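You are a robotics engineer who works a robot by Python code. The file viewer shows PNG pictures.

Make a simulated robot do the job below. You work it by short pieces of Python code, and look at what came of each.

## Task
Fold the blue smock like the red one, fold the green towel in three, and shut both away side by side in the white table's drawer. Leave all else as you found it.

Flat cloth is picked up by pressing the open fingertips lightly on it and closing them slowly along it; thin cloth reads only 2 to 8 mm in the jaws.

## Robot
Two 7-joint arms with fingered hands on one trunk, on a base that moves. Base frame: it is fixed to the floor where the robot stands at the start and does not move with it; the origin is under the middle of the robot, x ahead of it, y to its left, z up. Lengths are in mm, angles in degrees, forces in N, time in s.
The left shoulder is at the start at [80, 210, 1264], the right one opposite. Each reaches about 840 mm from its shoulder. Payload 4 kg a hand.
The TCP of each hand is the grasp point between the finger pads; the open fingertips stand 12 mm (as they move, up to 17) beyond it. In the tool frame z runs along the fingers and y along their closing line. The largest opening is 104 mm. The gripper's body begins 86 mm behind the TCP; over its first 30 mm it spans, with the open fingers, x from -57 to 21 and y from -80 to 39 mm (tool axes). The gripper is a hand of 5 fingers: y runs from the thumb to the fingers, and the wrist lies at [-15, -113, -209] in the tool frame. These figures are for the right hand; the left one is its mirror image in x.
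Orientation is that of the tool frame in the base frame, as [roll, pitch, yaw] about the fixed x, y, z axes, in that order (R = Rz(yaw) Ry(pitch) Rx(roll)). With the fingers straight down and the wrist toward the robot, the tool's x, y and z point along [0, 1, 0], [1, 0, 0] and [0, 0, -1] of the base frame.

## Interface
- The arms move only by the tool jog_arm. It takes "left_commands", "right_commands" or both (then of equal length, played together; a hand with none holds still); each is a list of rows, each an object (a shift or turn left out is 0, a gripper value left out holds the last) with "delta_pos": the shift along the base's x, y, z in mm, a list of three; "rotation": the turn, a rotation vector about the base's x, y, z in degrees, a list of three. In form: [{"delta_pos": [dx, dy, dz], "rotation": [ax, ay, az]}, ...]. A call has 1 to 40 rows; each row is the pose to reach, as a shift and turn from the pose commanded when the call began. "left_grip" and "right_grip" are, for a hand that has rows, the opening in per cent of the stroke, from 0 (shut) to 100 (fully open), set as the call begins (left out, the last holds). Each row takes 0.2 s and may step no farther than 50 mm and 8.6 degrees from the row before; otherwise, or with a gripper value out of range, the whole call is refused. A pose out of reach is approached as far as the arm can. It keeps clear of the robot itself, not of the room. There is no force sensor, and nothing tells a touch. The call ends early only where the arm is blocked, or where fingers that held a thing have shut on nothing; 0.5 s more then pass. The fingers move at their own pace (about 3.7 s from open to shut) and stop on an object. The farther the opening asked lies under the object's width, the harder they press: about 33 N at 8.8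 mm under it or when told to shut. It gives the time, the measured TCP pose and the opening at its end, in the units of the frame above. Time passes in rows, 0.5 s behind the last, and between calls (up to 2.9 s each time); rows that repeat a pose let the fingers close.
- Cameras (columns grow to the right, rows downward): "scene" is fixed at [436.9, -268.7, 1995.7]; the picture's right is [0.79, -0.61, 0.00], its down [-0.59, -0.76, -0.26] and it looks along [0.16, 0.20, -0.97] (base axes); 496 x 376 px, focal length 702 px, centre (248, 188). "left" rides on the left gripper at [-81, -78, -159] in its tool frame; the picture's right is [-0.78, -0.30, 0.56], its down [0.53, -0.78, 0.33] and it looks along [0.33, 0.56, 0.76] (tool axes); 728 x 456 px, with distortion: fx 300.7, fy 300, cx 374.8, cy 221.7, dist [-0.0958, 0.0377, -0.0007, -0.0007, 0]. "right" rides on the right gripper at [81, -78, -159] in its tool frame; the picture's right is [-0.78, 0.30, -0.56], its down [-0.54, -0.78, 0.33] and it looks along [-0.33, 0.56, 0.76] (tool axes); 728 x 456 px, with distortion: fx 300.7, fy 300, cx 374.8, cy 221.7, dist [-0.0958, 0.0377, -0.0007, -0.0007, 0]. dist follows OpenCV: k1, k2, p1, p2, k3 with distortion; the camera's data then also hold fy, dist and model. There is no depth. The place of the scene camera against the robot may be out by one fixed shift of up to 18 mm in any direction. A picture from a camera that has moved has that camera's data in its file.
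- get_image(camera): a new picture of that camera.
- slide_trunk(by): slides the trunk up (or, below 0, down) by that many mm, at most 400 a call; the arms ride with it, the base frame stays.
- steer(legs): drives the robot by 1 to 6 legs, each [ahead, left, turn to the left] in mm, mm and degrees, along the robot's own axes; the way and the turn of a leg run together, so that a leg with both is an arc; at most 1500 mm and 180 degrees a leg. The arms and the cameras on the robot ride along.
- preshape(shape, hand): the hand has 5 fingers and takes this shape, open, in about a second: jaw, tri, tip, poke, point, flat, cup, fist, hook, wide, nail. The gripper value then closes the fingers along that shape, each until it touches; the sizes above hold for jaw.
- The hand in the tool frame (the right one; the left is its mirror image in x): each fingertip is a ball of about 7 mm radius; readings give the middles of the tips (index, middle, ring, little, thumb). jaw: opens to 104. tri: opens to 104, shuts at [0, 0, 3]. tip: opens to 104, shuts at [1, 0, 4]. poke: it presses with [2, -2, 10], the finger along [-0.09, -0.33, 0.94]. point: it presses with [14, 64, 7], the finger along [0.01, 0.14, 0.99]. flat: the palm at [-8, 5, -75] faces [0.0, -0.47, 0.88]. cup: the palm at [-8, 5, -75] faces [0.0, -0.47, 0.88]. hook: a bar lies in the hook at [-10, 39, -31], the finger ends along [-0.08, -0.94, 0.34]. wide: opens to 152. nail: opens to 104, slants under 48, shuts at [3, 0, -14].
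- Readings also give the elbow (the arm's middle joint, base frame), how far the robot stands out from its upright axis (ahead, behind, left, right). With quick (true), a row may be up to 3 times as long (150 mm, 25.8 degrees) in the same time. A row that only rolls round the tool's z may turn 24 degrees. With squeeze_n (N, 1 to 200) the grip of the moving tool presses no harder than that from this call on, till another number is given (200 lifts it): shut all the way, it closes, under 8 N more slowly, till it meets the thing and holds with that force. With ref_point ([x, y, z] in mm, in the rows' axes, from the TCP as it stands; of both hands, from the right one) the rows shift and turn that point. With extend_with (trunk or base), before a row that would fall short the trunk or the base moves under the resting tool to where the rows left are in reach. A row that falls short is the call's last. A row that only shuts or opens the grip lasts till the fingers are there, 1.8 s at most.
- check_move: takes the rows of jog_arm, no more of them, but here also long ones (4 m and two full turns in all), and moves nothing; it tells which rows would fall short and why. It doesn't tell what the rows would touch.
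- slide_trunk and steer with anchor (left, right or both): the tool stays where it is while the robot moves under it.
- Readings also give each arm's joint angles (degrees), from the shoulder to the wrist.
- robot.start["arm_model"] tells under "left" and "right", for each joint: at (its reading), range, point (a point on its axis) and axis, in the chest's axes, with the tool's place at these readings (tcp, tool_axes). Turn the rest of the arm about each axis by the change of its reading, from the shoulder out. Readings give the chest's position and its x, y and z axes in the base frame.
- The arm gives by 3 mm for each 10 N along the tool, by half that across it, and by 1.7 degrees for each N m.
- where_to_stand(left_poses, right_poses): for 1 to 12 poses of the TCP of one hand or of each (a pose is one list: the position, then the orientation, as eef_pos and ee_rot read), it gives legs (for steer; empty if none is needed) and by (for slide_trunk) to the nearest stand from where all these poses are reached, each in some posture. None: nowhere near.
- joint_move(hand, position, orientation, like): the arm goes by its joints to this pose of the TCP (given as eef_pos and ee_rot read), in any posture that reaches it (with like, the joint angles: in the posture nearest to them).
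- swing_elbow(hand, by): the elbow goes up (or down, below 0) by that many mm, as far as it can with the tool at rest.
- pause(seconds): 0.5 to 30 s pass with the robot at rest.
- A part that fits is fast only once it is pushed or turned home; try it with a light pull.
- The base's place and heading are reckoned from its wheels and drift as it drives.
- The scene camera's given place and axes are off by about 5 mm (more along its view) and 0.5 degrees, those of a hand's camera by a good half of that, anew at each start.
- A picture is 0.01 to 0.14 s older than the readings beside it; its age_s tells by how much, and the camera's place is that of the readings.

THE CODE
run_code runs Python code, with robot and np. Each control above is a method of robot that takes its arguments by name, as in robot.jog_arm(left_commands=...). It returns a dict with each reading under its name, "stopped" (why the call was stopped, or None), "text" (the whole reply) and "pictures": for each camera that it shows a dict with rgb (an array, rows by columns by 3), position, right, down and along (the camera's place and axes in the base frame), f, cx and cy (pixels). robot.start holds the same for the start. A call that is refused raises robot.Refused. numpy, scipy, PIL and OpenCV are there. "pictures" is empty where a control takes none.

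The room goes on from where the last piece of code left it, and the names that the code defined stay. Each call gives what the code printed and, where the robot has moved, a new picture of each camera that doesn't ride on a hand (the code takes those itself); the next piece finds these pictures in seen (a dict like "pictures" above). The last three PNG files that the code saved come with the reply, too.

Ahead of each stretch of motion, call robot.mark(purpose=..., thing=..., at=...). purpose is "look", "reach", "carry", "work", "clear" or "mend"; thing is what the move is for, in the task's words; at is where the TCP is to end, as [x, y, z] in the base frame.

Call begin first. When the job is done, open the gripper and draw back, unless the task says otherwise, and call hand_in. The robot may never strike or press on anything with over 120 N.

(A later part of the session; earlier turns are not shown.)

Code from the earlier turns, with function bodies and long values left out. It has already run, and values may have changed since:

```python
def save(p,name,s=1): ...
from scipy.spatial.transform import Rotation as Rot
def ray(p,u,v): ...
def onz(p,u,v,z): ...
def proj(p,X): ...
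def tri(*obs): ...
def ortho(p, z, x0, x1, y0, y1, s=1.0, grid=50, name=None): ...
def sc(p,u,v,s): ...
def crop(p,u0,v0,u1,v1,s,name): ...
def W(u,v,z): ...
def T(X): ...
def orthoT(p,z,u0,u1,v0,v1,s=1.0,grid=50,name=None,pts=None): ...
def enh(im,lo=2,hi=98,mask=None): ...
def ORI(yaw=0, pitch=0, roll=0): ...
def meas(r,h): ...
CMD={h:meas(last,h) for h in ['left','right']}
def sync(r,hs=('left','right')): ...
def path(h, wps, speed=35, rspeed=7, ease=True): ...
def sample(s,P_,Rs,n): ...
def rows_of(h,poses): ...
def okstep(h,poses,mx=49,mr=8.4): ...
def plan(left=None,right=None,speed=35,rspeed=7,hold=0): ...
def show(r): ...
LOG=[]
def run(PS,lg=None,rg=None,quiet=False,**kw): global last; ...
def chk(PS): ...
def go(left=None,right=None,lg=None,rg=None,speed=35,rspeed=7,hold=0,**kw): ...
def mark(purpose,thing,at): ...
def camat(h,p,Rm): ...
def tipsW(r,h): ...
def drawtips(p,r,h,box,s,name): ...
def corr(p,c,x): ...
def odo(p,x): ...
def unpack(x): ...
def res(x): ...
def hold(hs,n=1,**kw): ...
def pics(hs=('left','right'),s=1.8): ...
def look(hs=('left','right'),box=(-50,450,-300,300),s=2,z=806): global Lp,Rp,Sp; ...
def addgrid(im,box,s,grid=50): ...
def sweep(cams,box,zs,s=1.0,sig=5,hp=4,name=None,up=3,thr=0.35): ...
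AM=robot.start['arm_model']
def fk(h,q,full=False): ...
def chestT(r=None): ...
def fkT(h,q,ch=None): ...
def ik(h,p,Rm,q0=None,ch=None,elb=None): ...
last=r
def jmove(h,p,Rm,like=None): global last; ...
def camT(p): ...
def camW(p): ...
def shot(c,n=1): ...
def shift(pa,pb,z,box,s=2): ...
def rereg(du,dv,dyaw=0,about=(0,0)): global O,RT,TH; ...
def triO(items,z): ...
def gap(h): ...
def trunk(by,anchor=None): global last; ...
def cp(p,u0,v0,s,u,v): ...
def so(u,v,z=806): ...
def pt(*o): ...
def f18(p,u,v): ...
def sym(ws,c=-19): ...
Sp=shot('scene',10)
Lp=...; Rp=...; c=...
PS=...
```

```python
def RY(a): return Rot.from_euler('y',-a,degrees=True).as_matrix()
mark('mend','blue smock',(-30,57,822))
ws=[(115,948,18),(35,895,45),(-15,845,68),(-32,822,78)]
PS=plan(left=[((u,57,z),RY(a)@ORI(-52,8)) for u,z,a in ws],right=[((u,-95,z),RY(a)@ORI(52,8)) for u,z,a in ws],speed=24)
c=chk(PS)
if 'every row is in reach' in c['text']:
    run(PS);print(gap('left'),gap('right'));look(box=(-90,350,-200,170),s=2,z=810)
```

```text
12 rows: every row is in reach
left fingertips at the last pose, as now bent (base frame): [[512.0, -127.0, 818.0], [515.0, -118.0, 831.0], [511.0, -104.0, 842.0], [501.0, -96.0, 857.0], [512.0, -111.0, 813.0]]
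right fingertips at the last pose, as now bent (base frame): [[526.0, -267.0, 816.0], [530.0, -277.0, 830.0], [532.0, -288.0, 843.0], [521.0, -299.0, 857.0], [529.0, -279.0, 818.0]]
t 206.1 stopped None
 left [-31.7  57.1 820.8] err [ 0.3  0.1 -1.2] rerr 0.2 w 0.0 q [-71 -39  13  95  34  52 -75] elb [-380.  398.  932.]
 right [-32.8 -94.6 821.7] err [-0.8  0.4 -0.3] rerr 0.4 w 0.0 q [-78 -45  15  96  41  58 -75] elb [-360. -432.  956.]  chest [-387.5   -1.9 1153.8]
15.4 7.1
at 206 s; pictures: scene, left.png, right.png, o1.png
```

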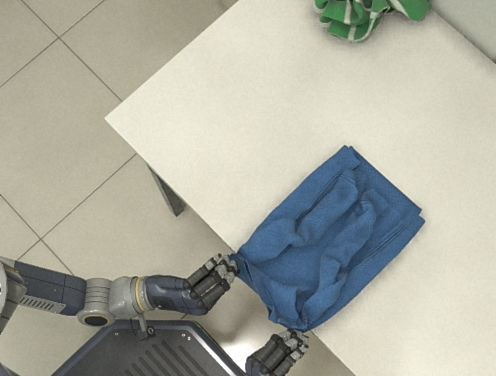

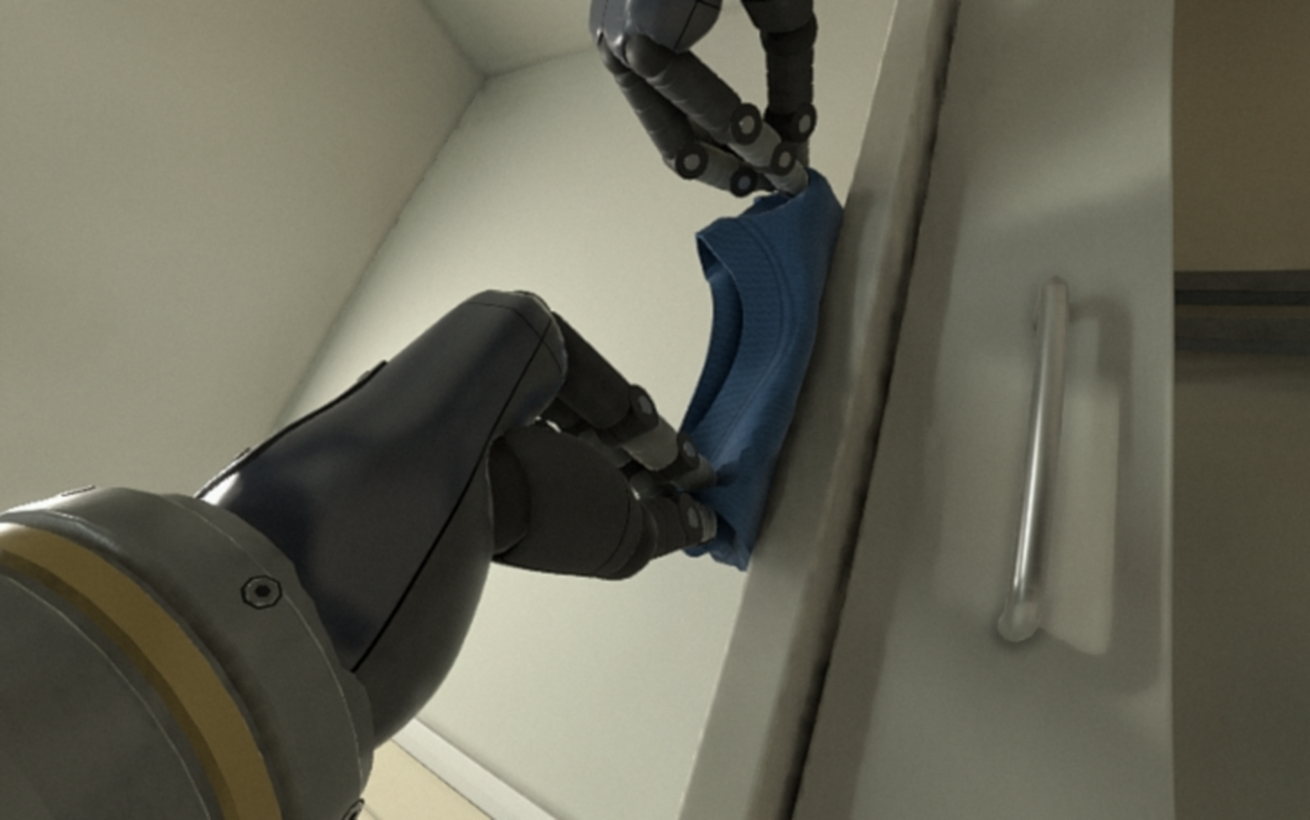

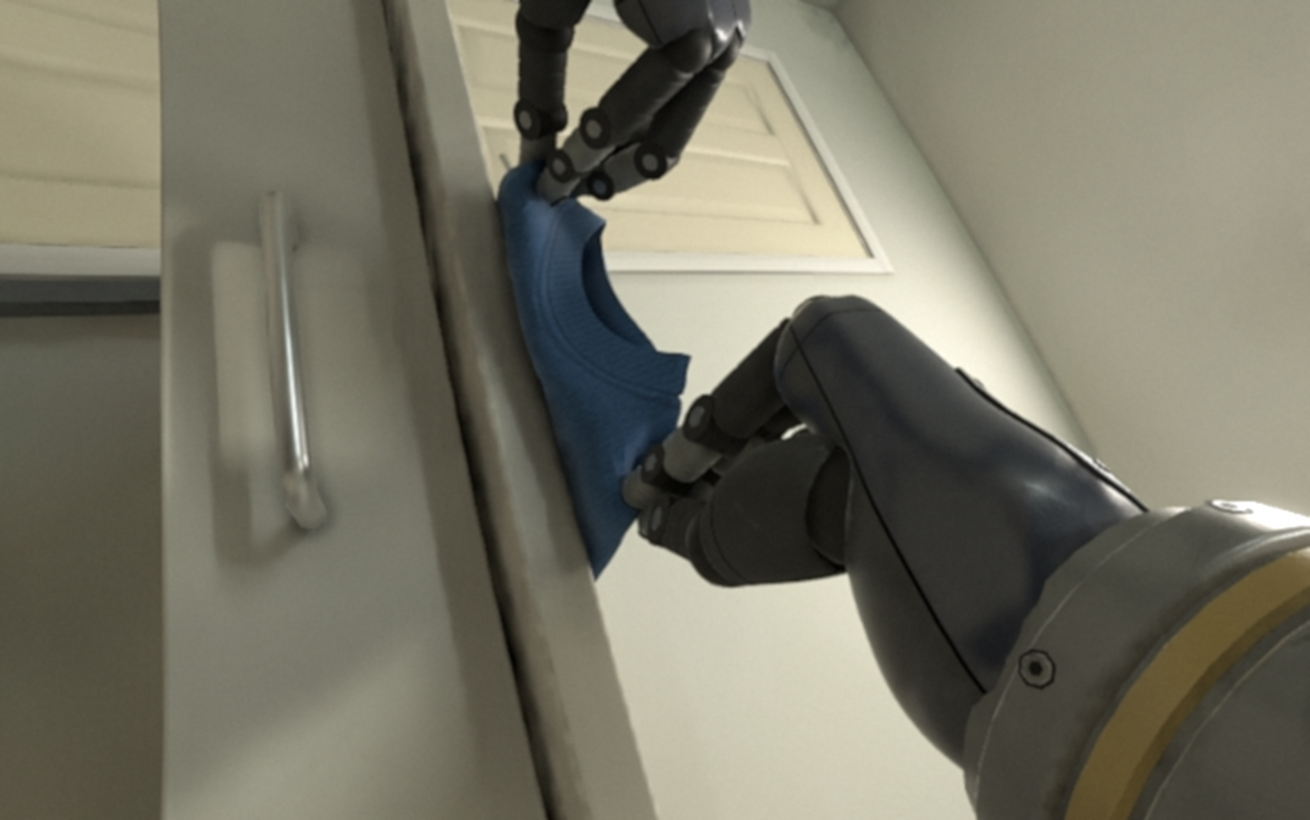

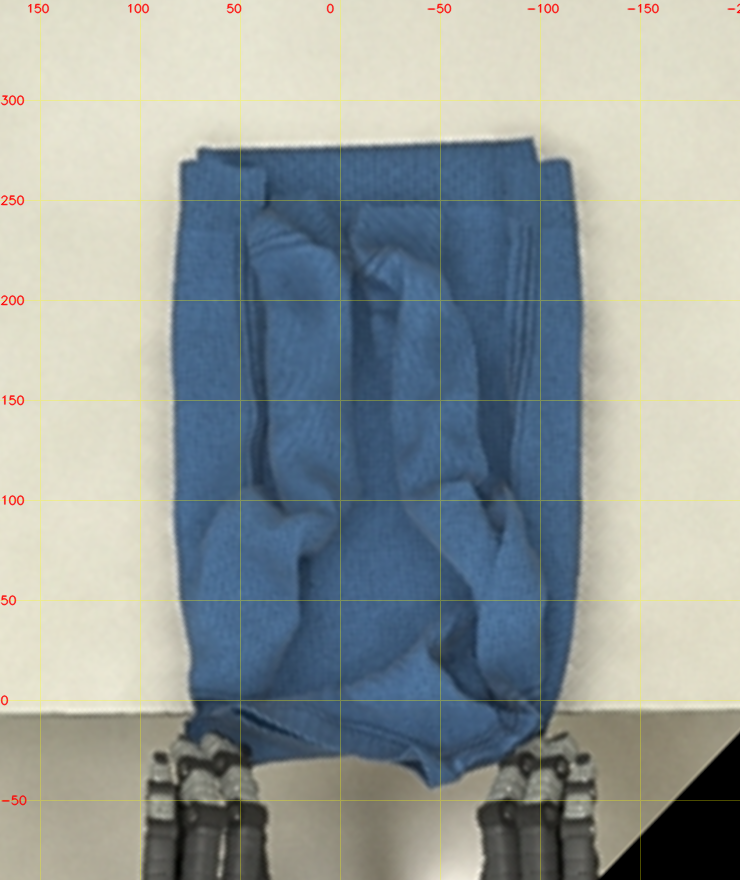

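```python
DL,DR=camT(Lp),camT(Rp)
print('handle ends');pt(f18(Lp,1055,288),f18(Rp,300,492));pt(f18(Lp,1018,612),f18(Rp,272,197))
go(left=[((-38,57,796),RY(88)@ORI(-52,8))],right=[((-38,-95,796),RY(88)@ORI(52,8))],speed=10,quiet=True)
mark('clear','blue smock',(-25,115,895))
hold(['left','right'],1,lg=27,rg=27,quiet=True)
PS=plan(left=[((-62,88,800),RY(80)@ORI(-52,8),14),((-60,112,860),RY(45)@ORI(-48,10)),((-20,115,895),ORI(-45,15))],right=[((-62,-126,800),RY(80)@ORI(52,8),14),((-60,-148,860),RY(45)@ORI(48,10)),((-20,-150,895),ORI(45,15))],speed=30)
c=chk(PS)
if 'every row is in reach' in c['text']:
    run(PS);look(box=(-90,350,-200,170),s=2.4,z=810)
```

```text
handle ends
[  3.5 -58.  710. ] [0.4, 0.4]
[ -1.7  66.  710.9] [0.9, 0.9]
14 rows: every row is in reach
left fingertips at the last pose, as now bent (base frame): [[527.0, -80.0, 895.0], [537.0, -67.0, 895.0], [547.0, -54.0, 899.0], [556.0, -41.0, 913.0], [498.0, -49.0, 885.0]]
right fingertips at the last pose, as now bent (base frame): [[551.0, -304.0, 896.0], [564.0, -316.0, 896.0], [577.0, -327.0, 899.0], [588.0, -337.0, 912.0], [529.0, -341.0, 886.0]]
t 212.8 stopped None
 left [-19.4 114.4 894.3] err [ 0.6 -0.6 -0.7] rerr 0.2 w 28.1 q [-36  -2  45 132  41 -93 -37] elb [-336.  211.  855.]
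 right [ -19.8 -149.7  894.2] err [ 0.2  0.3 -0.8] rerr 0.4 w 28.6 q [-83 -52  78 131  64 -56 -13] elb [-353. -445.  972.]  chest [-387.1   -2.4 1154.2]
at 213 s; pictures: scene, left.png, right.png, o1.png
```

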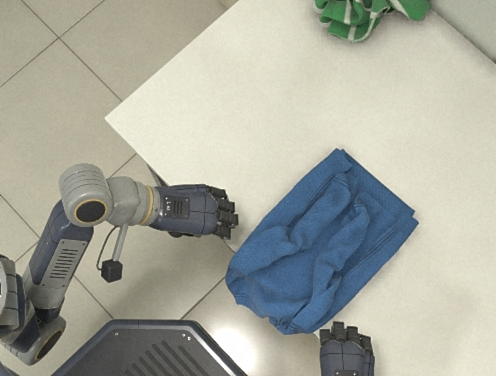

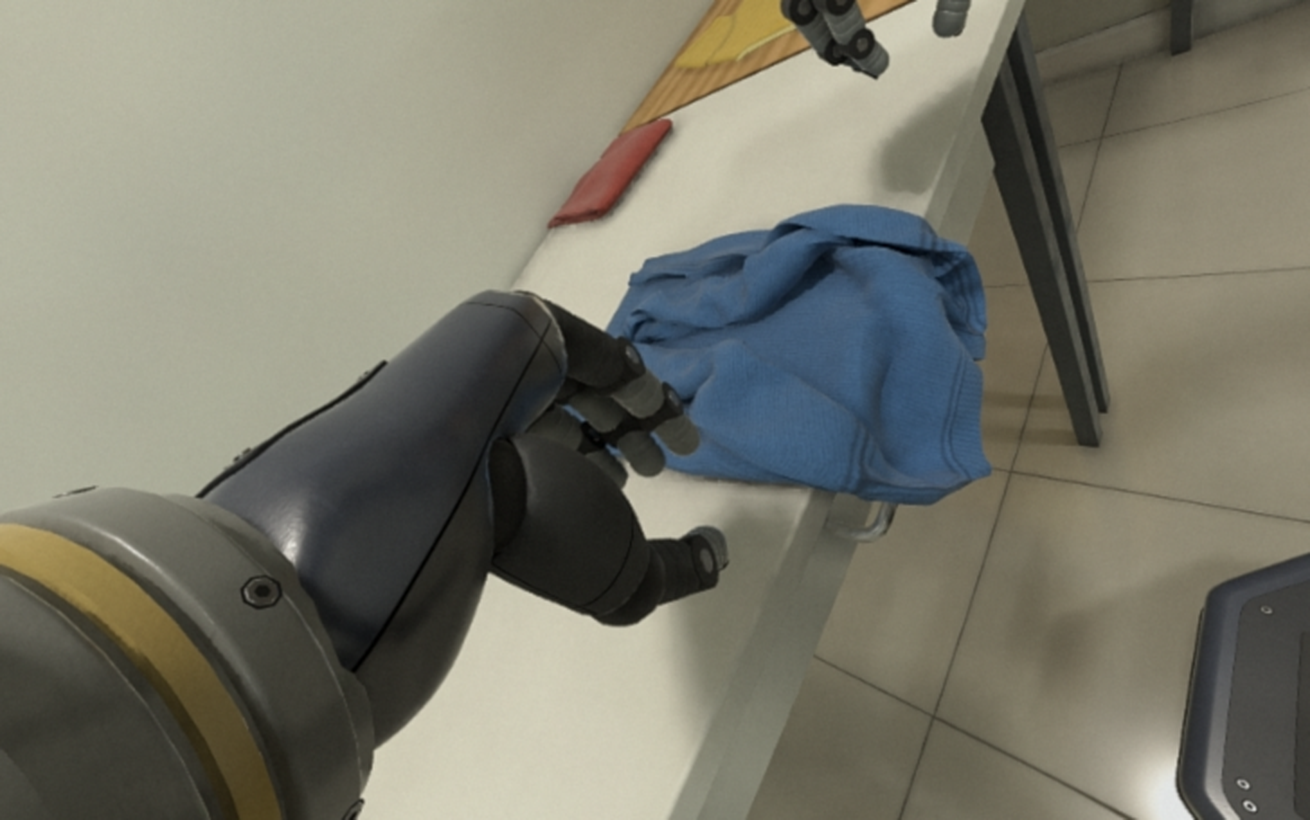

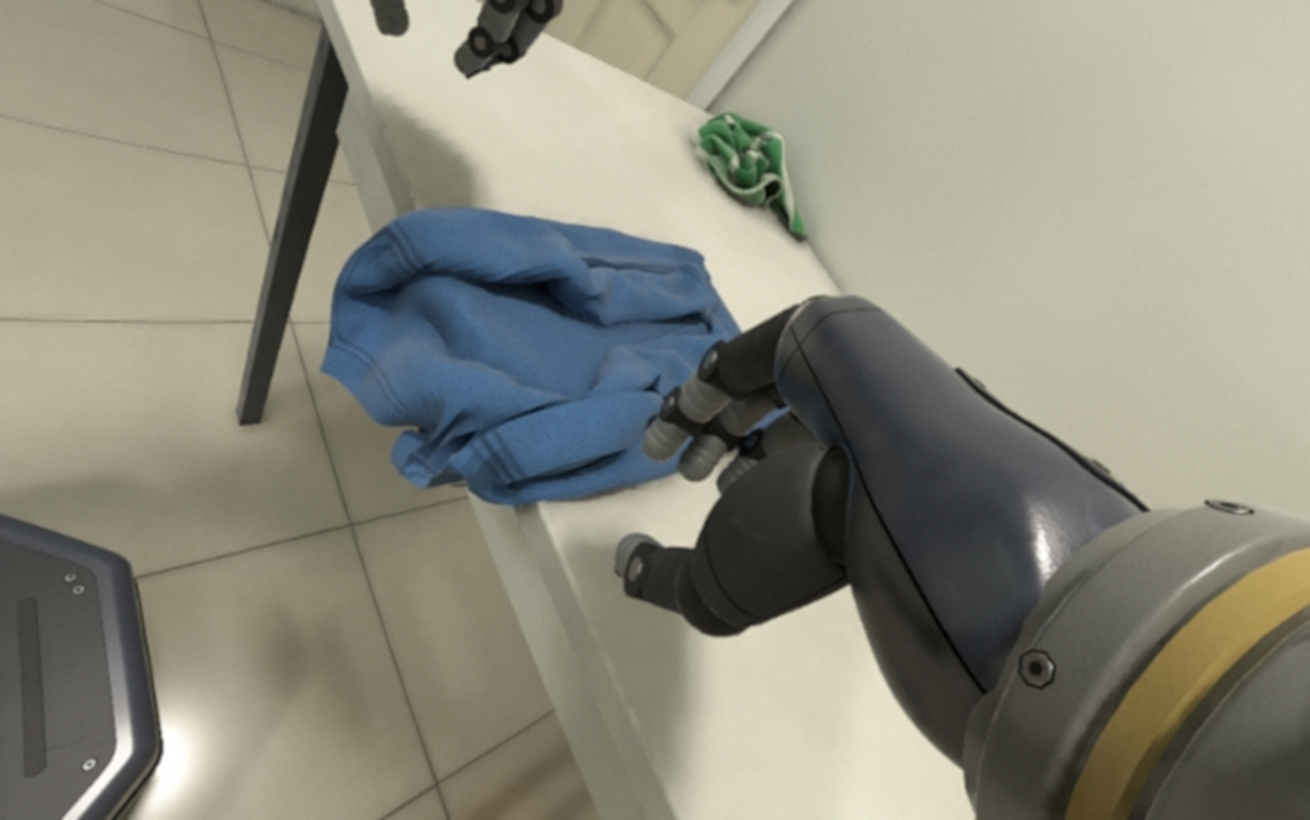

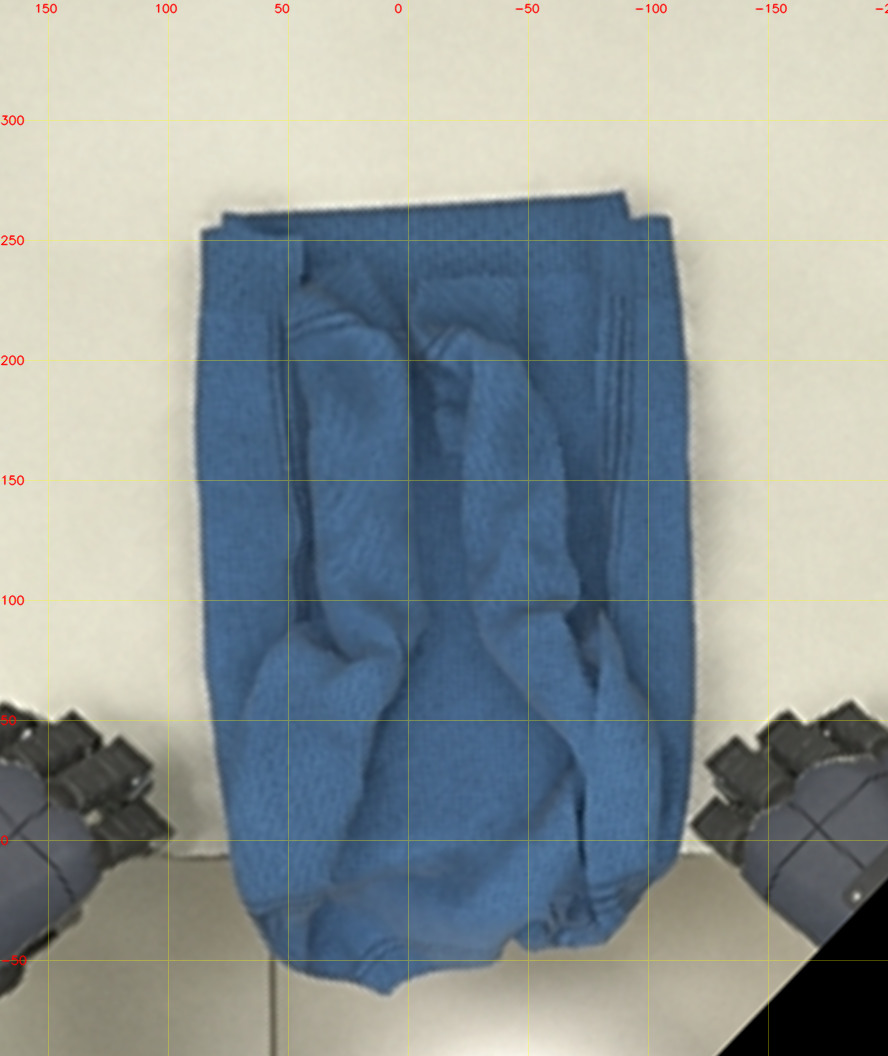

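```python
import inspect
print(CMD)
look(['left','right'],box=(-120,400,-260,220))
```

```text
{'left': (array([-20., 115., 895.]), array([[ 0.7,  0.7,  0.2],
       [ 0.7, -0.7, -0.2],
       [ 0. ,  0.3, -1. ]])), 'right': (array([ -20., -150.,  895.]), array([[-0.7,  0.7,  0.2],
       [ 0.7,  0.7,  0.2],
       [-0. ,  0.3, -1. ]]))}
at 213 s; pictures: left.png, right.png, o1.png
```

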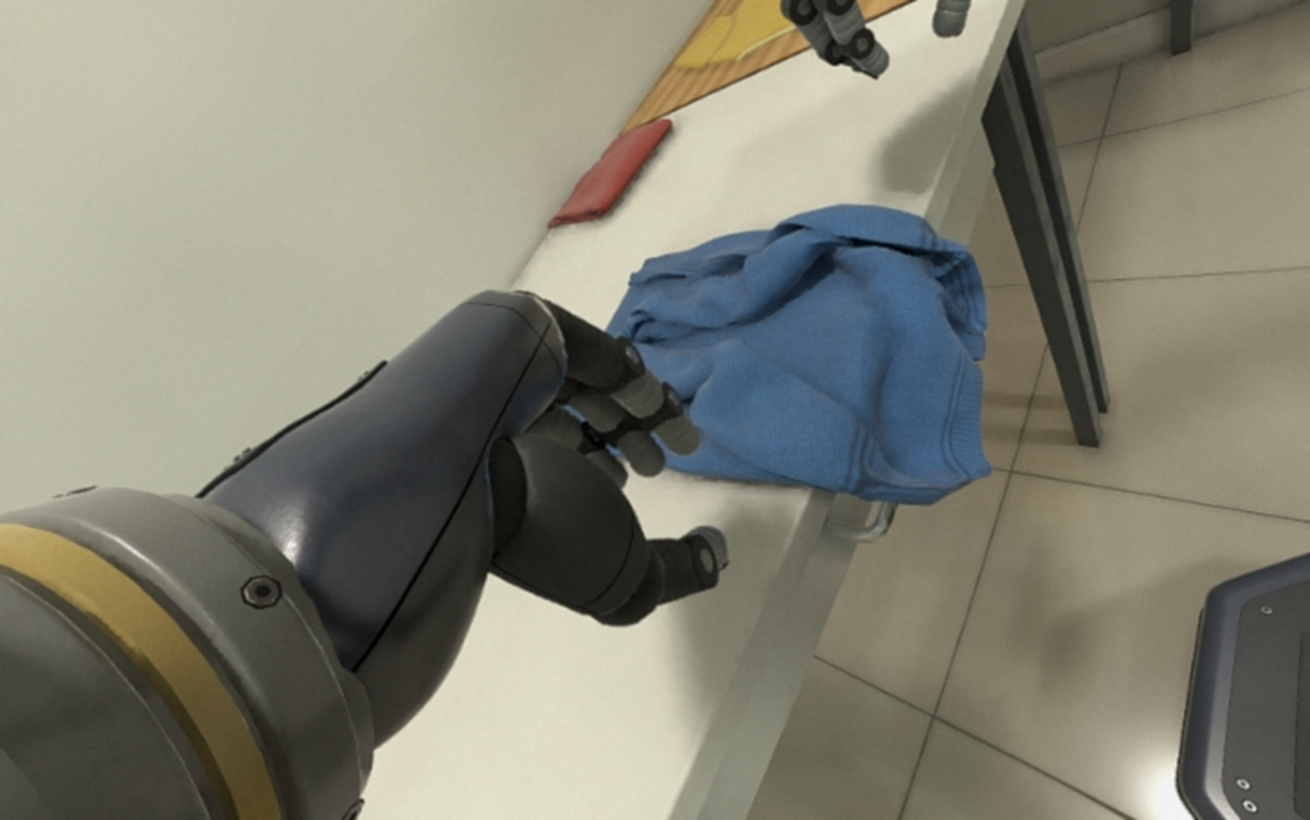

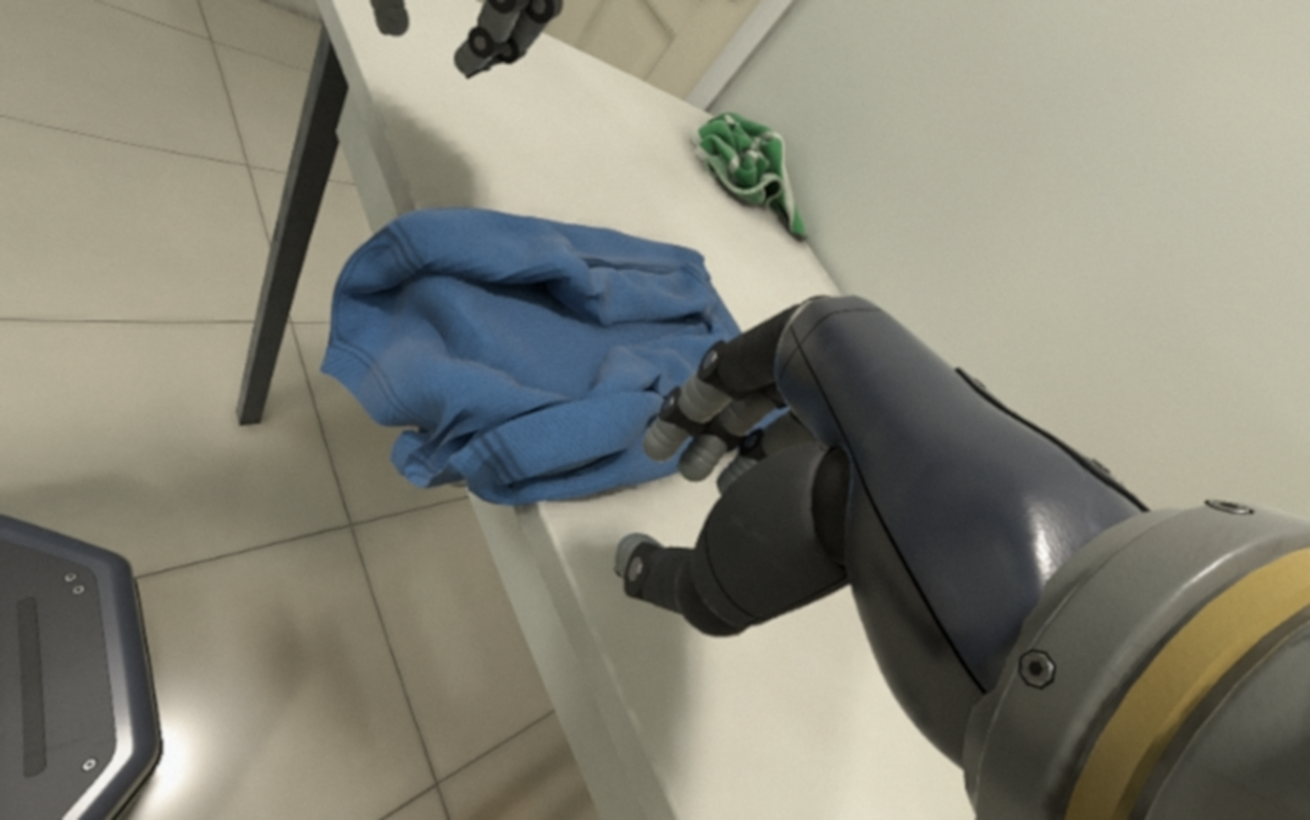

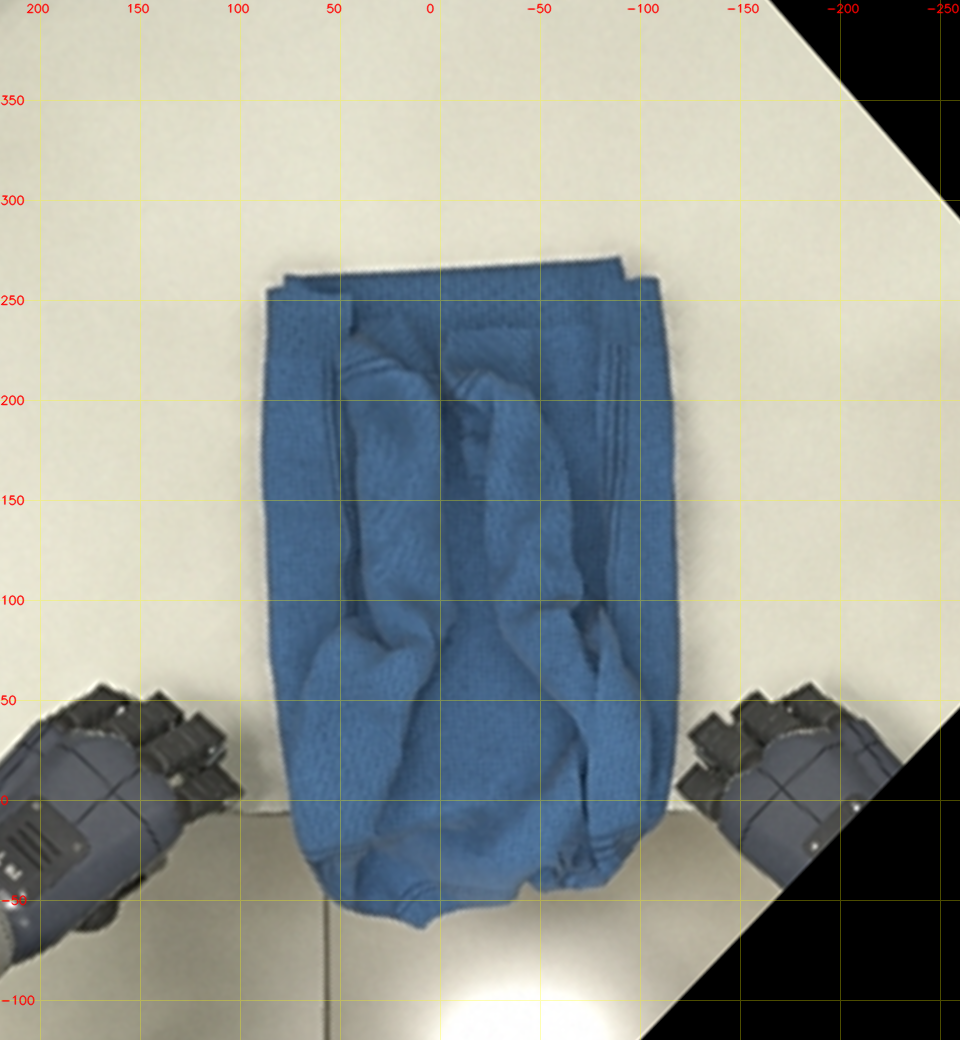

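```python
c=-13
PS=plan(**sym([(120,105,885,42,10),(225,86,850,42,4),(236,86,826,42,2,14),(237,86,813,42,2,7)],c),speed=45)
k=chk(PS);print(k['text'][:300])
if 'every row is in reach' in k['text']:
    mark('reach','blue smock',(237,c+86,813))
    run(PS,lg=14,rg=14)
    mark('work','blue smock',(283,c+86,813))
    go(left=[((286,c+86,813),None)],right=[((280,c-86,813),None)],speed=14)
    look(box=(-120,400,-260,220))
```

```text
11 rows: right hand would fall short: row 2, 3, 4, 5, 6, 7, 8, 9, 10, 11 (row 2: joint 1 at its end (1 is at the shoulder); short by 5.0 mm and 0.0 degrees; another posture of the arm reaches the last pose; with extend_with the robot looks for a place from which the rows are in reach)
left fingertips at the last pose, as now bent (base frame): [[788.0, -94.0, 809.0], [798.0, -80.0, 809.0], [807.0, -67.0, 813.0], [818.0, -56.0, 826.0], [756.0, -64.0, 808.0]]
right fingertips at the last pose, as now bent (base frame): [[802.0, -228.0, 809.0], [814.0, -239.0, 809.0], [827.0, -251.0, 812.0], [840.0, -259.0, 825.0], [777.0, -264.0, 809.0]]
right hand would fall short: row 2, 3, 4, 5, 6, 7, 8, 9, 10, 11 (row 2: joint 1 at its end (1 is at the shoulder); short by 5.0 mm and 0.0 degrees; another posture of the arm reaches the last pose; with extend_with the robot looks for a place from which the rows are in reach)
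left fingertips at the
at 213 s; pictures: scene
```

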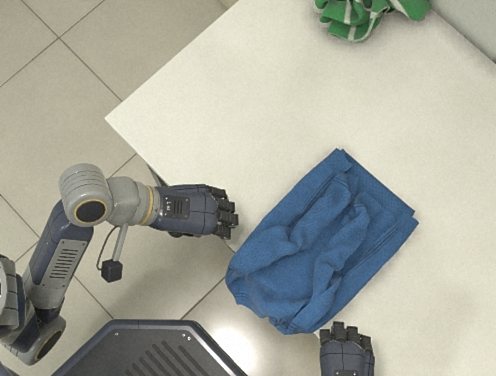

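```python
for h in ('left','right'):
    print(h,AM[h]['range'],last[h+'_joint angles'])
    print('elbow',T(last[h+'_elbow']) if h+'_elbow' in last else [k for k in last])
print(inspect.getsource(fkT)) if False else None
for h,sg in (('left',1),('right',-1)):
    for p,Rm in (((225,c+sg*86,860),ORI(-sg*42,4)),((283,c+sg*86,813),ORI(-sg*42,2)),((283,c+sg*45,819),ORI(-sg*42,2)),((40,c+sg*80,825),ORI(-sg*42,2))):
        q,e,el=ik(h,np.array(p,float),Rm)
        print(h,p,q.round(0),round(e,1),el.round(0))
for r in LOG[-60::4]:
    print(round(r['time'],0) if 'time' in r else '',np.round(r['left_joint angles']),np.round(r['right_joint angles']),T(r['right_eef_pos']).round(0) if 'right_eef_pos' in r else '')
```

```text
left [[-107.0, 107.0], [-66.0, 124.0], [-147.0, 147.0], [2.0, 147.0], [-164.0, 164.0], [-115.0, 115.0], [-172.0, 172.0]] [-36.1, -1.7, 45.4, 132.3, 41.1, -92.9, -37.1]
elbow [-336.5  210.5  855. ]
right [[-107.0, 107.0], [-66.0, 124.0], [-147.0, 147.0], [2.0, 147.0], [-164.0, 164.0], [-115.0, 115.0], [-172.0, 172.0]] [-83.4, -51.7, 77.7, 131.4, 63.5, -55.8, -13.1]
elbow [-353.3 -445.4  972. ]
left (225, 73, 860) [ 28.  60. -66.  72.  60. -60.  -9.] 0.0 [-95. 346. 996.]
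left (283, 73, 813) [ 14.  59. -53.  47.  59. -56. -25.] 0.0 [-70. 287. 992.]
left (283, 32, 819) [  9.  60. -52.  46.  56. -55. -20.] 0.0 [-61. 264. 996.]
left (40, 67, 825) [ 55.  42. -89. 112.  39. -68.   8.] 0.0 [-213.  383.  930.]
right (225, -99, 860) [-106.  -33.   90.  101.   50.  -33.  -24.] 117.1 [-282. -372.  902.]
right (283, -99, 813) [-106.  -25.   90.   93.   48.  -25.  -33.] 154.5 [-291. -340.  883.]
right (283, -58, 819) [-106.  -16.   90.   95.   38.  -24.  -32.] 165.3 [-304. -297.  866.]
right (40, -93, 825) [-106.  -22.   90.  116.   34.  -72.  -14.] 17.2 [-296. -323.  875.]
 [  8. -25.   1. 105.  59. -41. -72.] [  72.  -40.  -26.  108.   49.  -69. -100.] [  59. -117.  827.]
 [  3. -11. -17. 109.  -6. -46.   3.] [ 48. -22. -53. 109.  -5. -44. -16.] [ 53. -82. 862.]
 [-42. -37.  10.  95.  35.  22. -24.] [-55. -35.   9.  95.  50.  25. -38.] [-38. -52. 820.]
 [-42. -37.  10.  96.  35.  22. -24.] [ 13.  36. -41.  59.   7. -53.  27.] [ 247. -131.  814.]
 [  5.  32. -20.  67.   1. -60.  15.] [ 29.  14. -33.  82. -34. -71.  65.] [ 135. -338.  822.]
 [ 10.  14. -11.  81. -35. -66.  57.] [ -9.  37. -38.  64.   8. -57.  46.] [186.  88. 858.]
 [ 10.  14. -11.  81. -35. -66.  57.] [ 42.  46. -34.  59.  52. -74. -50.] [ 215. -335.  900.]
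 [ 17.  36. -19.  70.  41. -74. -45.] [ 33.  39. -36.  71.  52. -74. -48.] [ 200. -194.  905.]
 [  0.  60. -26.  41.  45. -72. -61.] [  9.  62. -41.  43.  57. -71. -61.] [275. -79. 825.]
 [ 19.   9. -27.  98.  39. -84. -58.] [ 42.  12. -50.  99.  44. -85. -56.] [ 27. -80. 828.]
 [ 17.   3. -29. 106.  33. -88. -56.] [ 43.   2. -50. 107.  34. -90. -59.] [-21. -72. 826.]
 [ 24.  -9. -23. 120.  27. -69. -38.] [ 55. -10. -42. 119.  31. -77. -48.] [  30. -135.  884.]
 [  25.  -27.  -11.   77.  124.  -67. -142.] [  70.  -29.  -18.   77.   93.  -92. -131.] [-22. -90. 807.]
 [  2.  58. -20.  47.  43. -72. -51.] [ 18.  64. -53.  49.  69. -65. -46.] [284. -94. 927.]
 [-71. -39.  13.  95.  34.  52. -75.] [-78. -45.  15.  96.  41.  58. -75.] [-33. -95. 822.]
at 213 s; pictures: none, as the robot has not moved
```

```python
p=np.array([205,c-100,900.]);Rm=ORI(42,6)
q,e,el=ik('right',p,Rm,q0=[28,40,-50,80,50,-65,-20]);print(q.round(),e,el.round())
mark('reach','blue smock',(237,c-86,813))
jmove('right',p,Rm,like=q)
PS=plan(left=[((120,c+105,890),ORI(-42,10)),((225,c+86,850),ORI(-42,4)),((236,c+86,826),ORI(-42,2),14),((237,c+86,813),ORI(-42,2),7)],
        right=[((215,c-95,885),ORI(42,5)),((228,c-86,850),ORI(42,4)),((238,c-86,826),ORI(42,2),14),((240,c-86,813),ORI(42,2),7)],speed=45)
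k=chk(PS);print(k['text'][:200])
if 'every row is in reach' in k['text']:
    run(PS,lg=14,rg=14)
    mark('work','blue smock',(285,c+86,813))
    go(left=[((286,c+86,813),None)],right=[((283,c-86,813),None)],speed=14)
    look(box=(-120,400,-260,220))
```

```text
[ 39.  63. -69.  82.  65. -62.  -8.] 0.0003897401986098368 [-113. -391. 1012.]
t 217.8 stopped None
 left [-19.2 114.9 894. ] err [ 0.8 -0.1 -1. ] rerr 0.2 w 28.1 q [-36  -2  46 132  41 -93 -37] elb [-336.  211.  854.]
 right [ 205.4 -112.8  899.8] err [ 0.4  0.2 -0.2] rerr 0.1 w 28.6 q [ 39  62 -68  83  64 -63  -9] elb [-115. -388. 1006.]  chest [-385.9   -2.1 1153.7]
11 rows: every row is in reach
left fingertips at the last pose, as now bent (base frame): [[788.0, -94.0, 809.0], [798.0, -80.0, 809.0], [807.0, -67.0, 813.0], [818.0, -56.0, 826.0], [756.0, -64.0, 808.0]]
right fingertips at the last pose, as now bent (base frame): [[805.0, -228.0, 810.0], [817.0, -239.0, 810.0], [830.0, -251.0, 813.0], [843.0, -259.0, 826.0], [780.0, -264.0, 809.0]]
every row is in reach
left fingertips at the last pose, as now bent (base frame): [[788.0, -94.0, 809.0], [798.0, -80.0, 809.0], [807.0, -67.0, 813.0], [818.0, -56.0, 826.0], [756.0, -64.0, 808.0]]
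ri
t 220.5 stopped None
 left [238.   72.5 814.4] err [ 1.  -0.5  1.4] rerr 0.2 w 14.1 q [-23  45  32  65   7 -77 -49] elb [-129.  122.  930.]
 right [240.3 -98.4 813.4] err [0.3 0.6 0.4] rerr 0.3 w 16.2 q [ 29  59 -70  65  64 -54 -16] elb [ -95. -351.  994.]  chest [-385.6   -2.4 1154.1]
t 222.4 stopped None
 left [286.8  72.4 814.7] err [ 0.8 -0.6  1.7] rerr 0.2 w 13.9 q [-17  54  30  48   5 -71 -50] elb [-90. 131. 965.]
 right [283.4 -99.  813.7] err [0.4 0.  0.7] rerr 0.3 w 10.0 q [ 22  63 -66  50  69 -53 -24] elb [ -69. -324. 1010.]  chest [-385.5   -2.4 1154. ]
at 222 s; pictures: scene, left.png, right.png, o1.png
```

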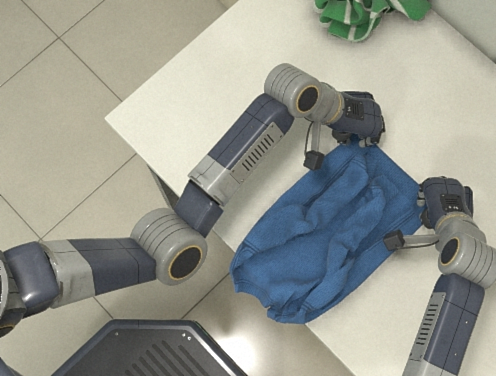

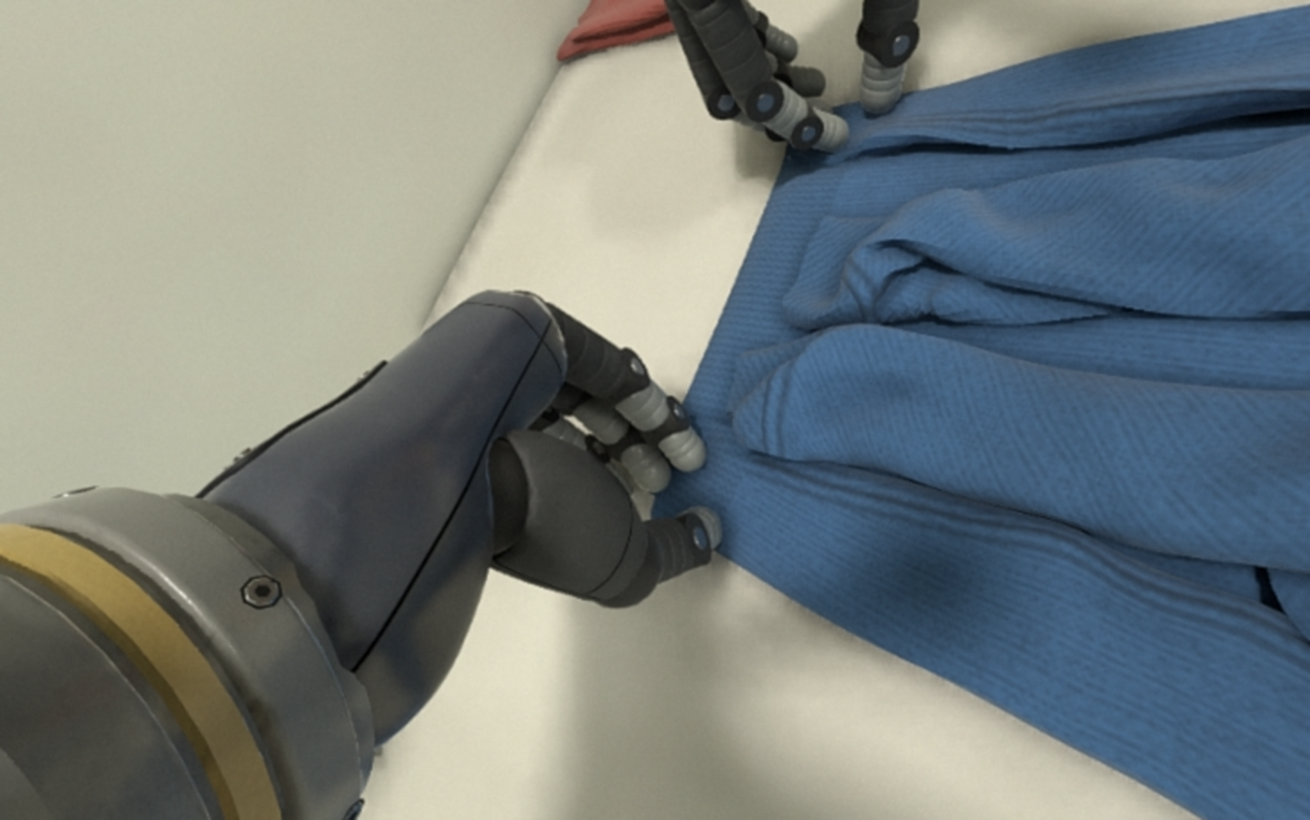

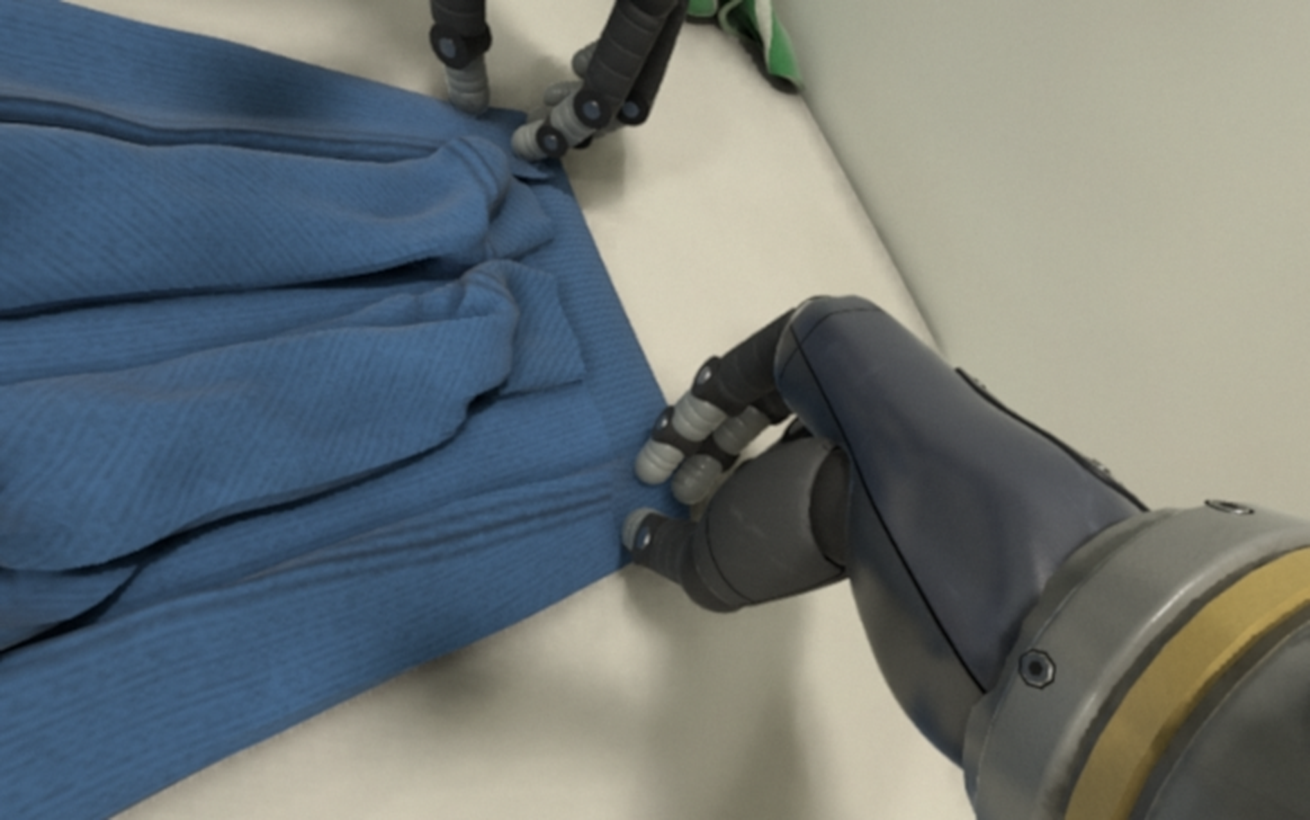

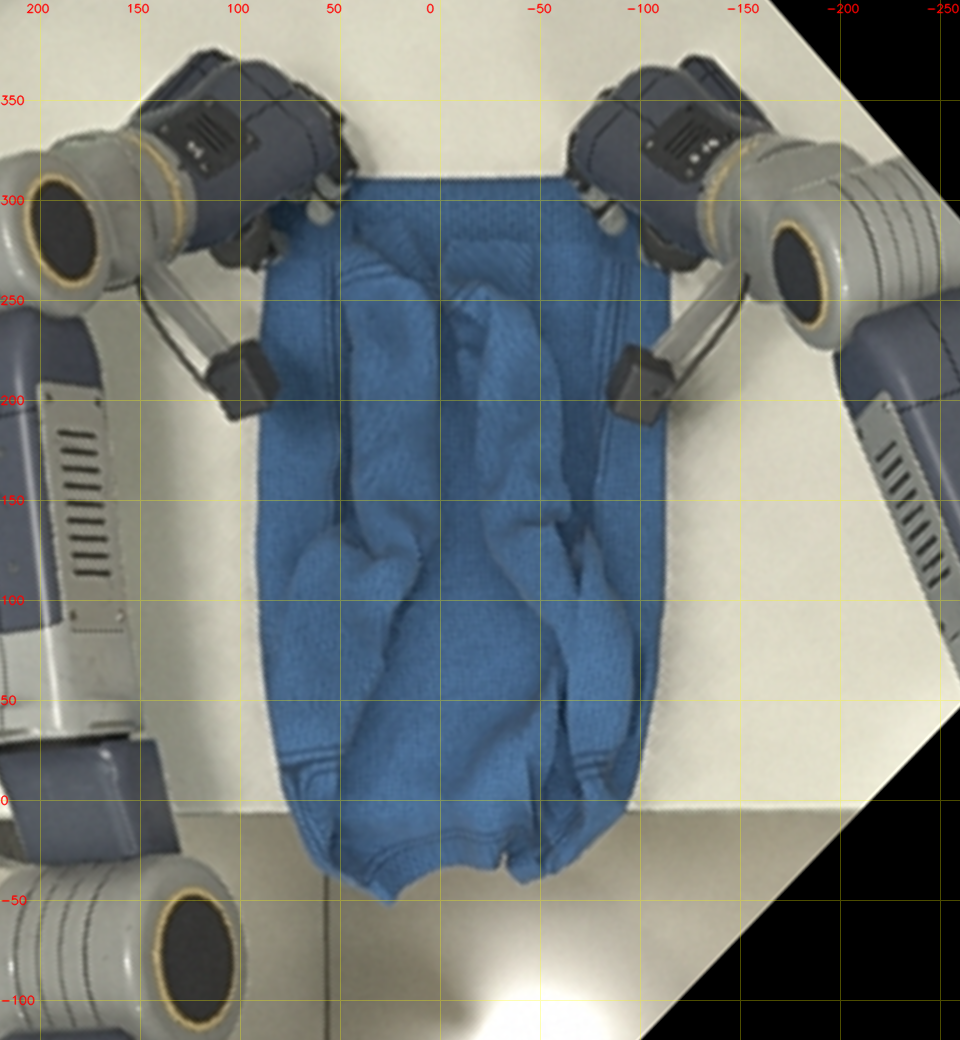

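```python
PS=plan(left=[((286,72,818.5),None,6),((286,47,818.5),None,10)],right=[((283,-99,818),None,6),((283,-56,818),None,10)])
k=chk(PS)
if 'every row is in reach' in k['text']:
    mark('work','blue smock',(286,47,818))
    run(PS)
    look(box=(-120,400,-260,220))
```

```text
6 rows: every row is in reach
left fingertips at the last pose, as now bent (base frame): [[833.0, -111.0, 814.0], [844.0, -98.0, 814.0], [853.0, -84.0, 818.0], [864.0, -72.0, 831.0], [813.0, -89.0, 814.0]]
right fingertips at the last pose, as now bent (base frame): [[836.0, -188.0, 815.0], [850.0, -198.0, 814.0], [859.0, -214.0, 817.0], [870.0, -222.0, 830.0], [825.0, -210.0, 815.0]]
t 224.9 stopped None
 left [286.8  47.1 817.4] err [ 0.8  0.1 -1.1] rerr 0.1 w 14.2 q [-20  55  29  47   4 -70 -47] elb [-91. 121. 967.]
 right [282.2 -55.8 817.8] err [-0.8  0.2 -0.2] rerr 0.2 w 0.3 q [ 17  64 -67  50  67 -51 -18] elb [ -57. -306. 1017.]  chest [-384.3   -2.3 1154. ]
at 225 s; pictures: scene, left.png, right.png, o1.png
```

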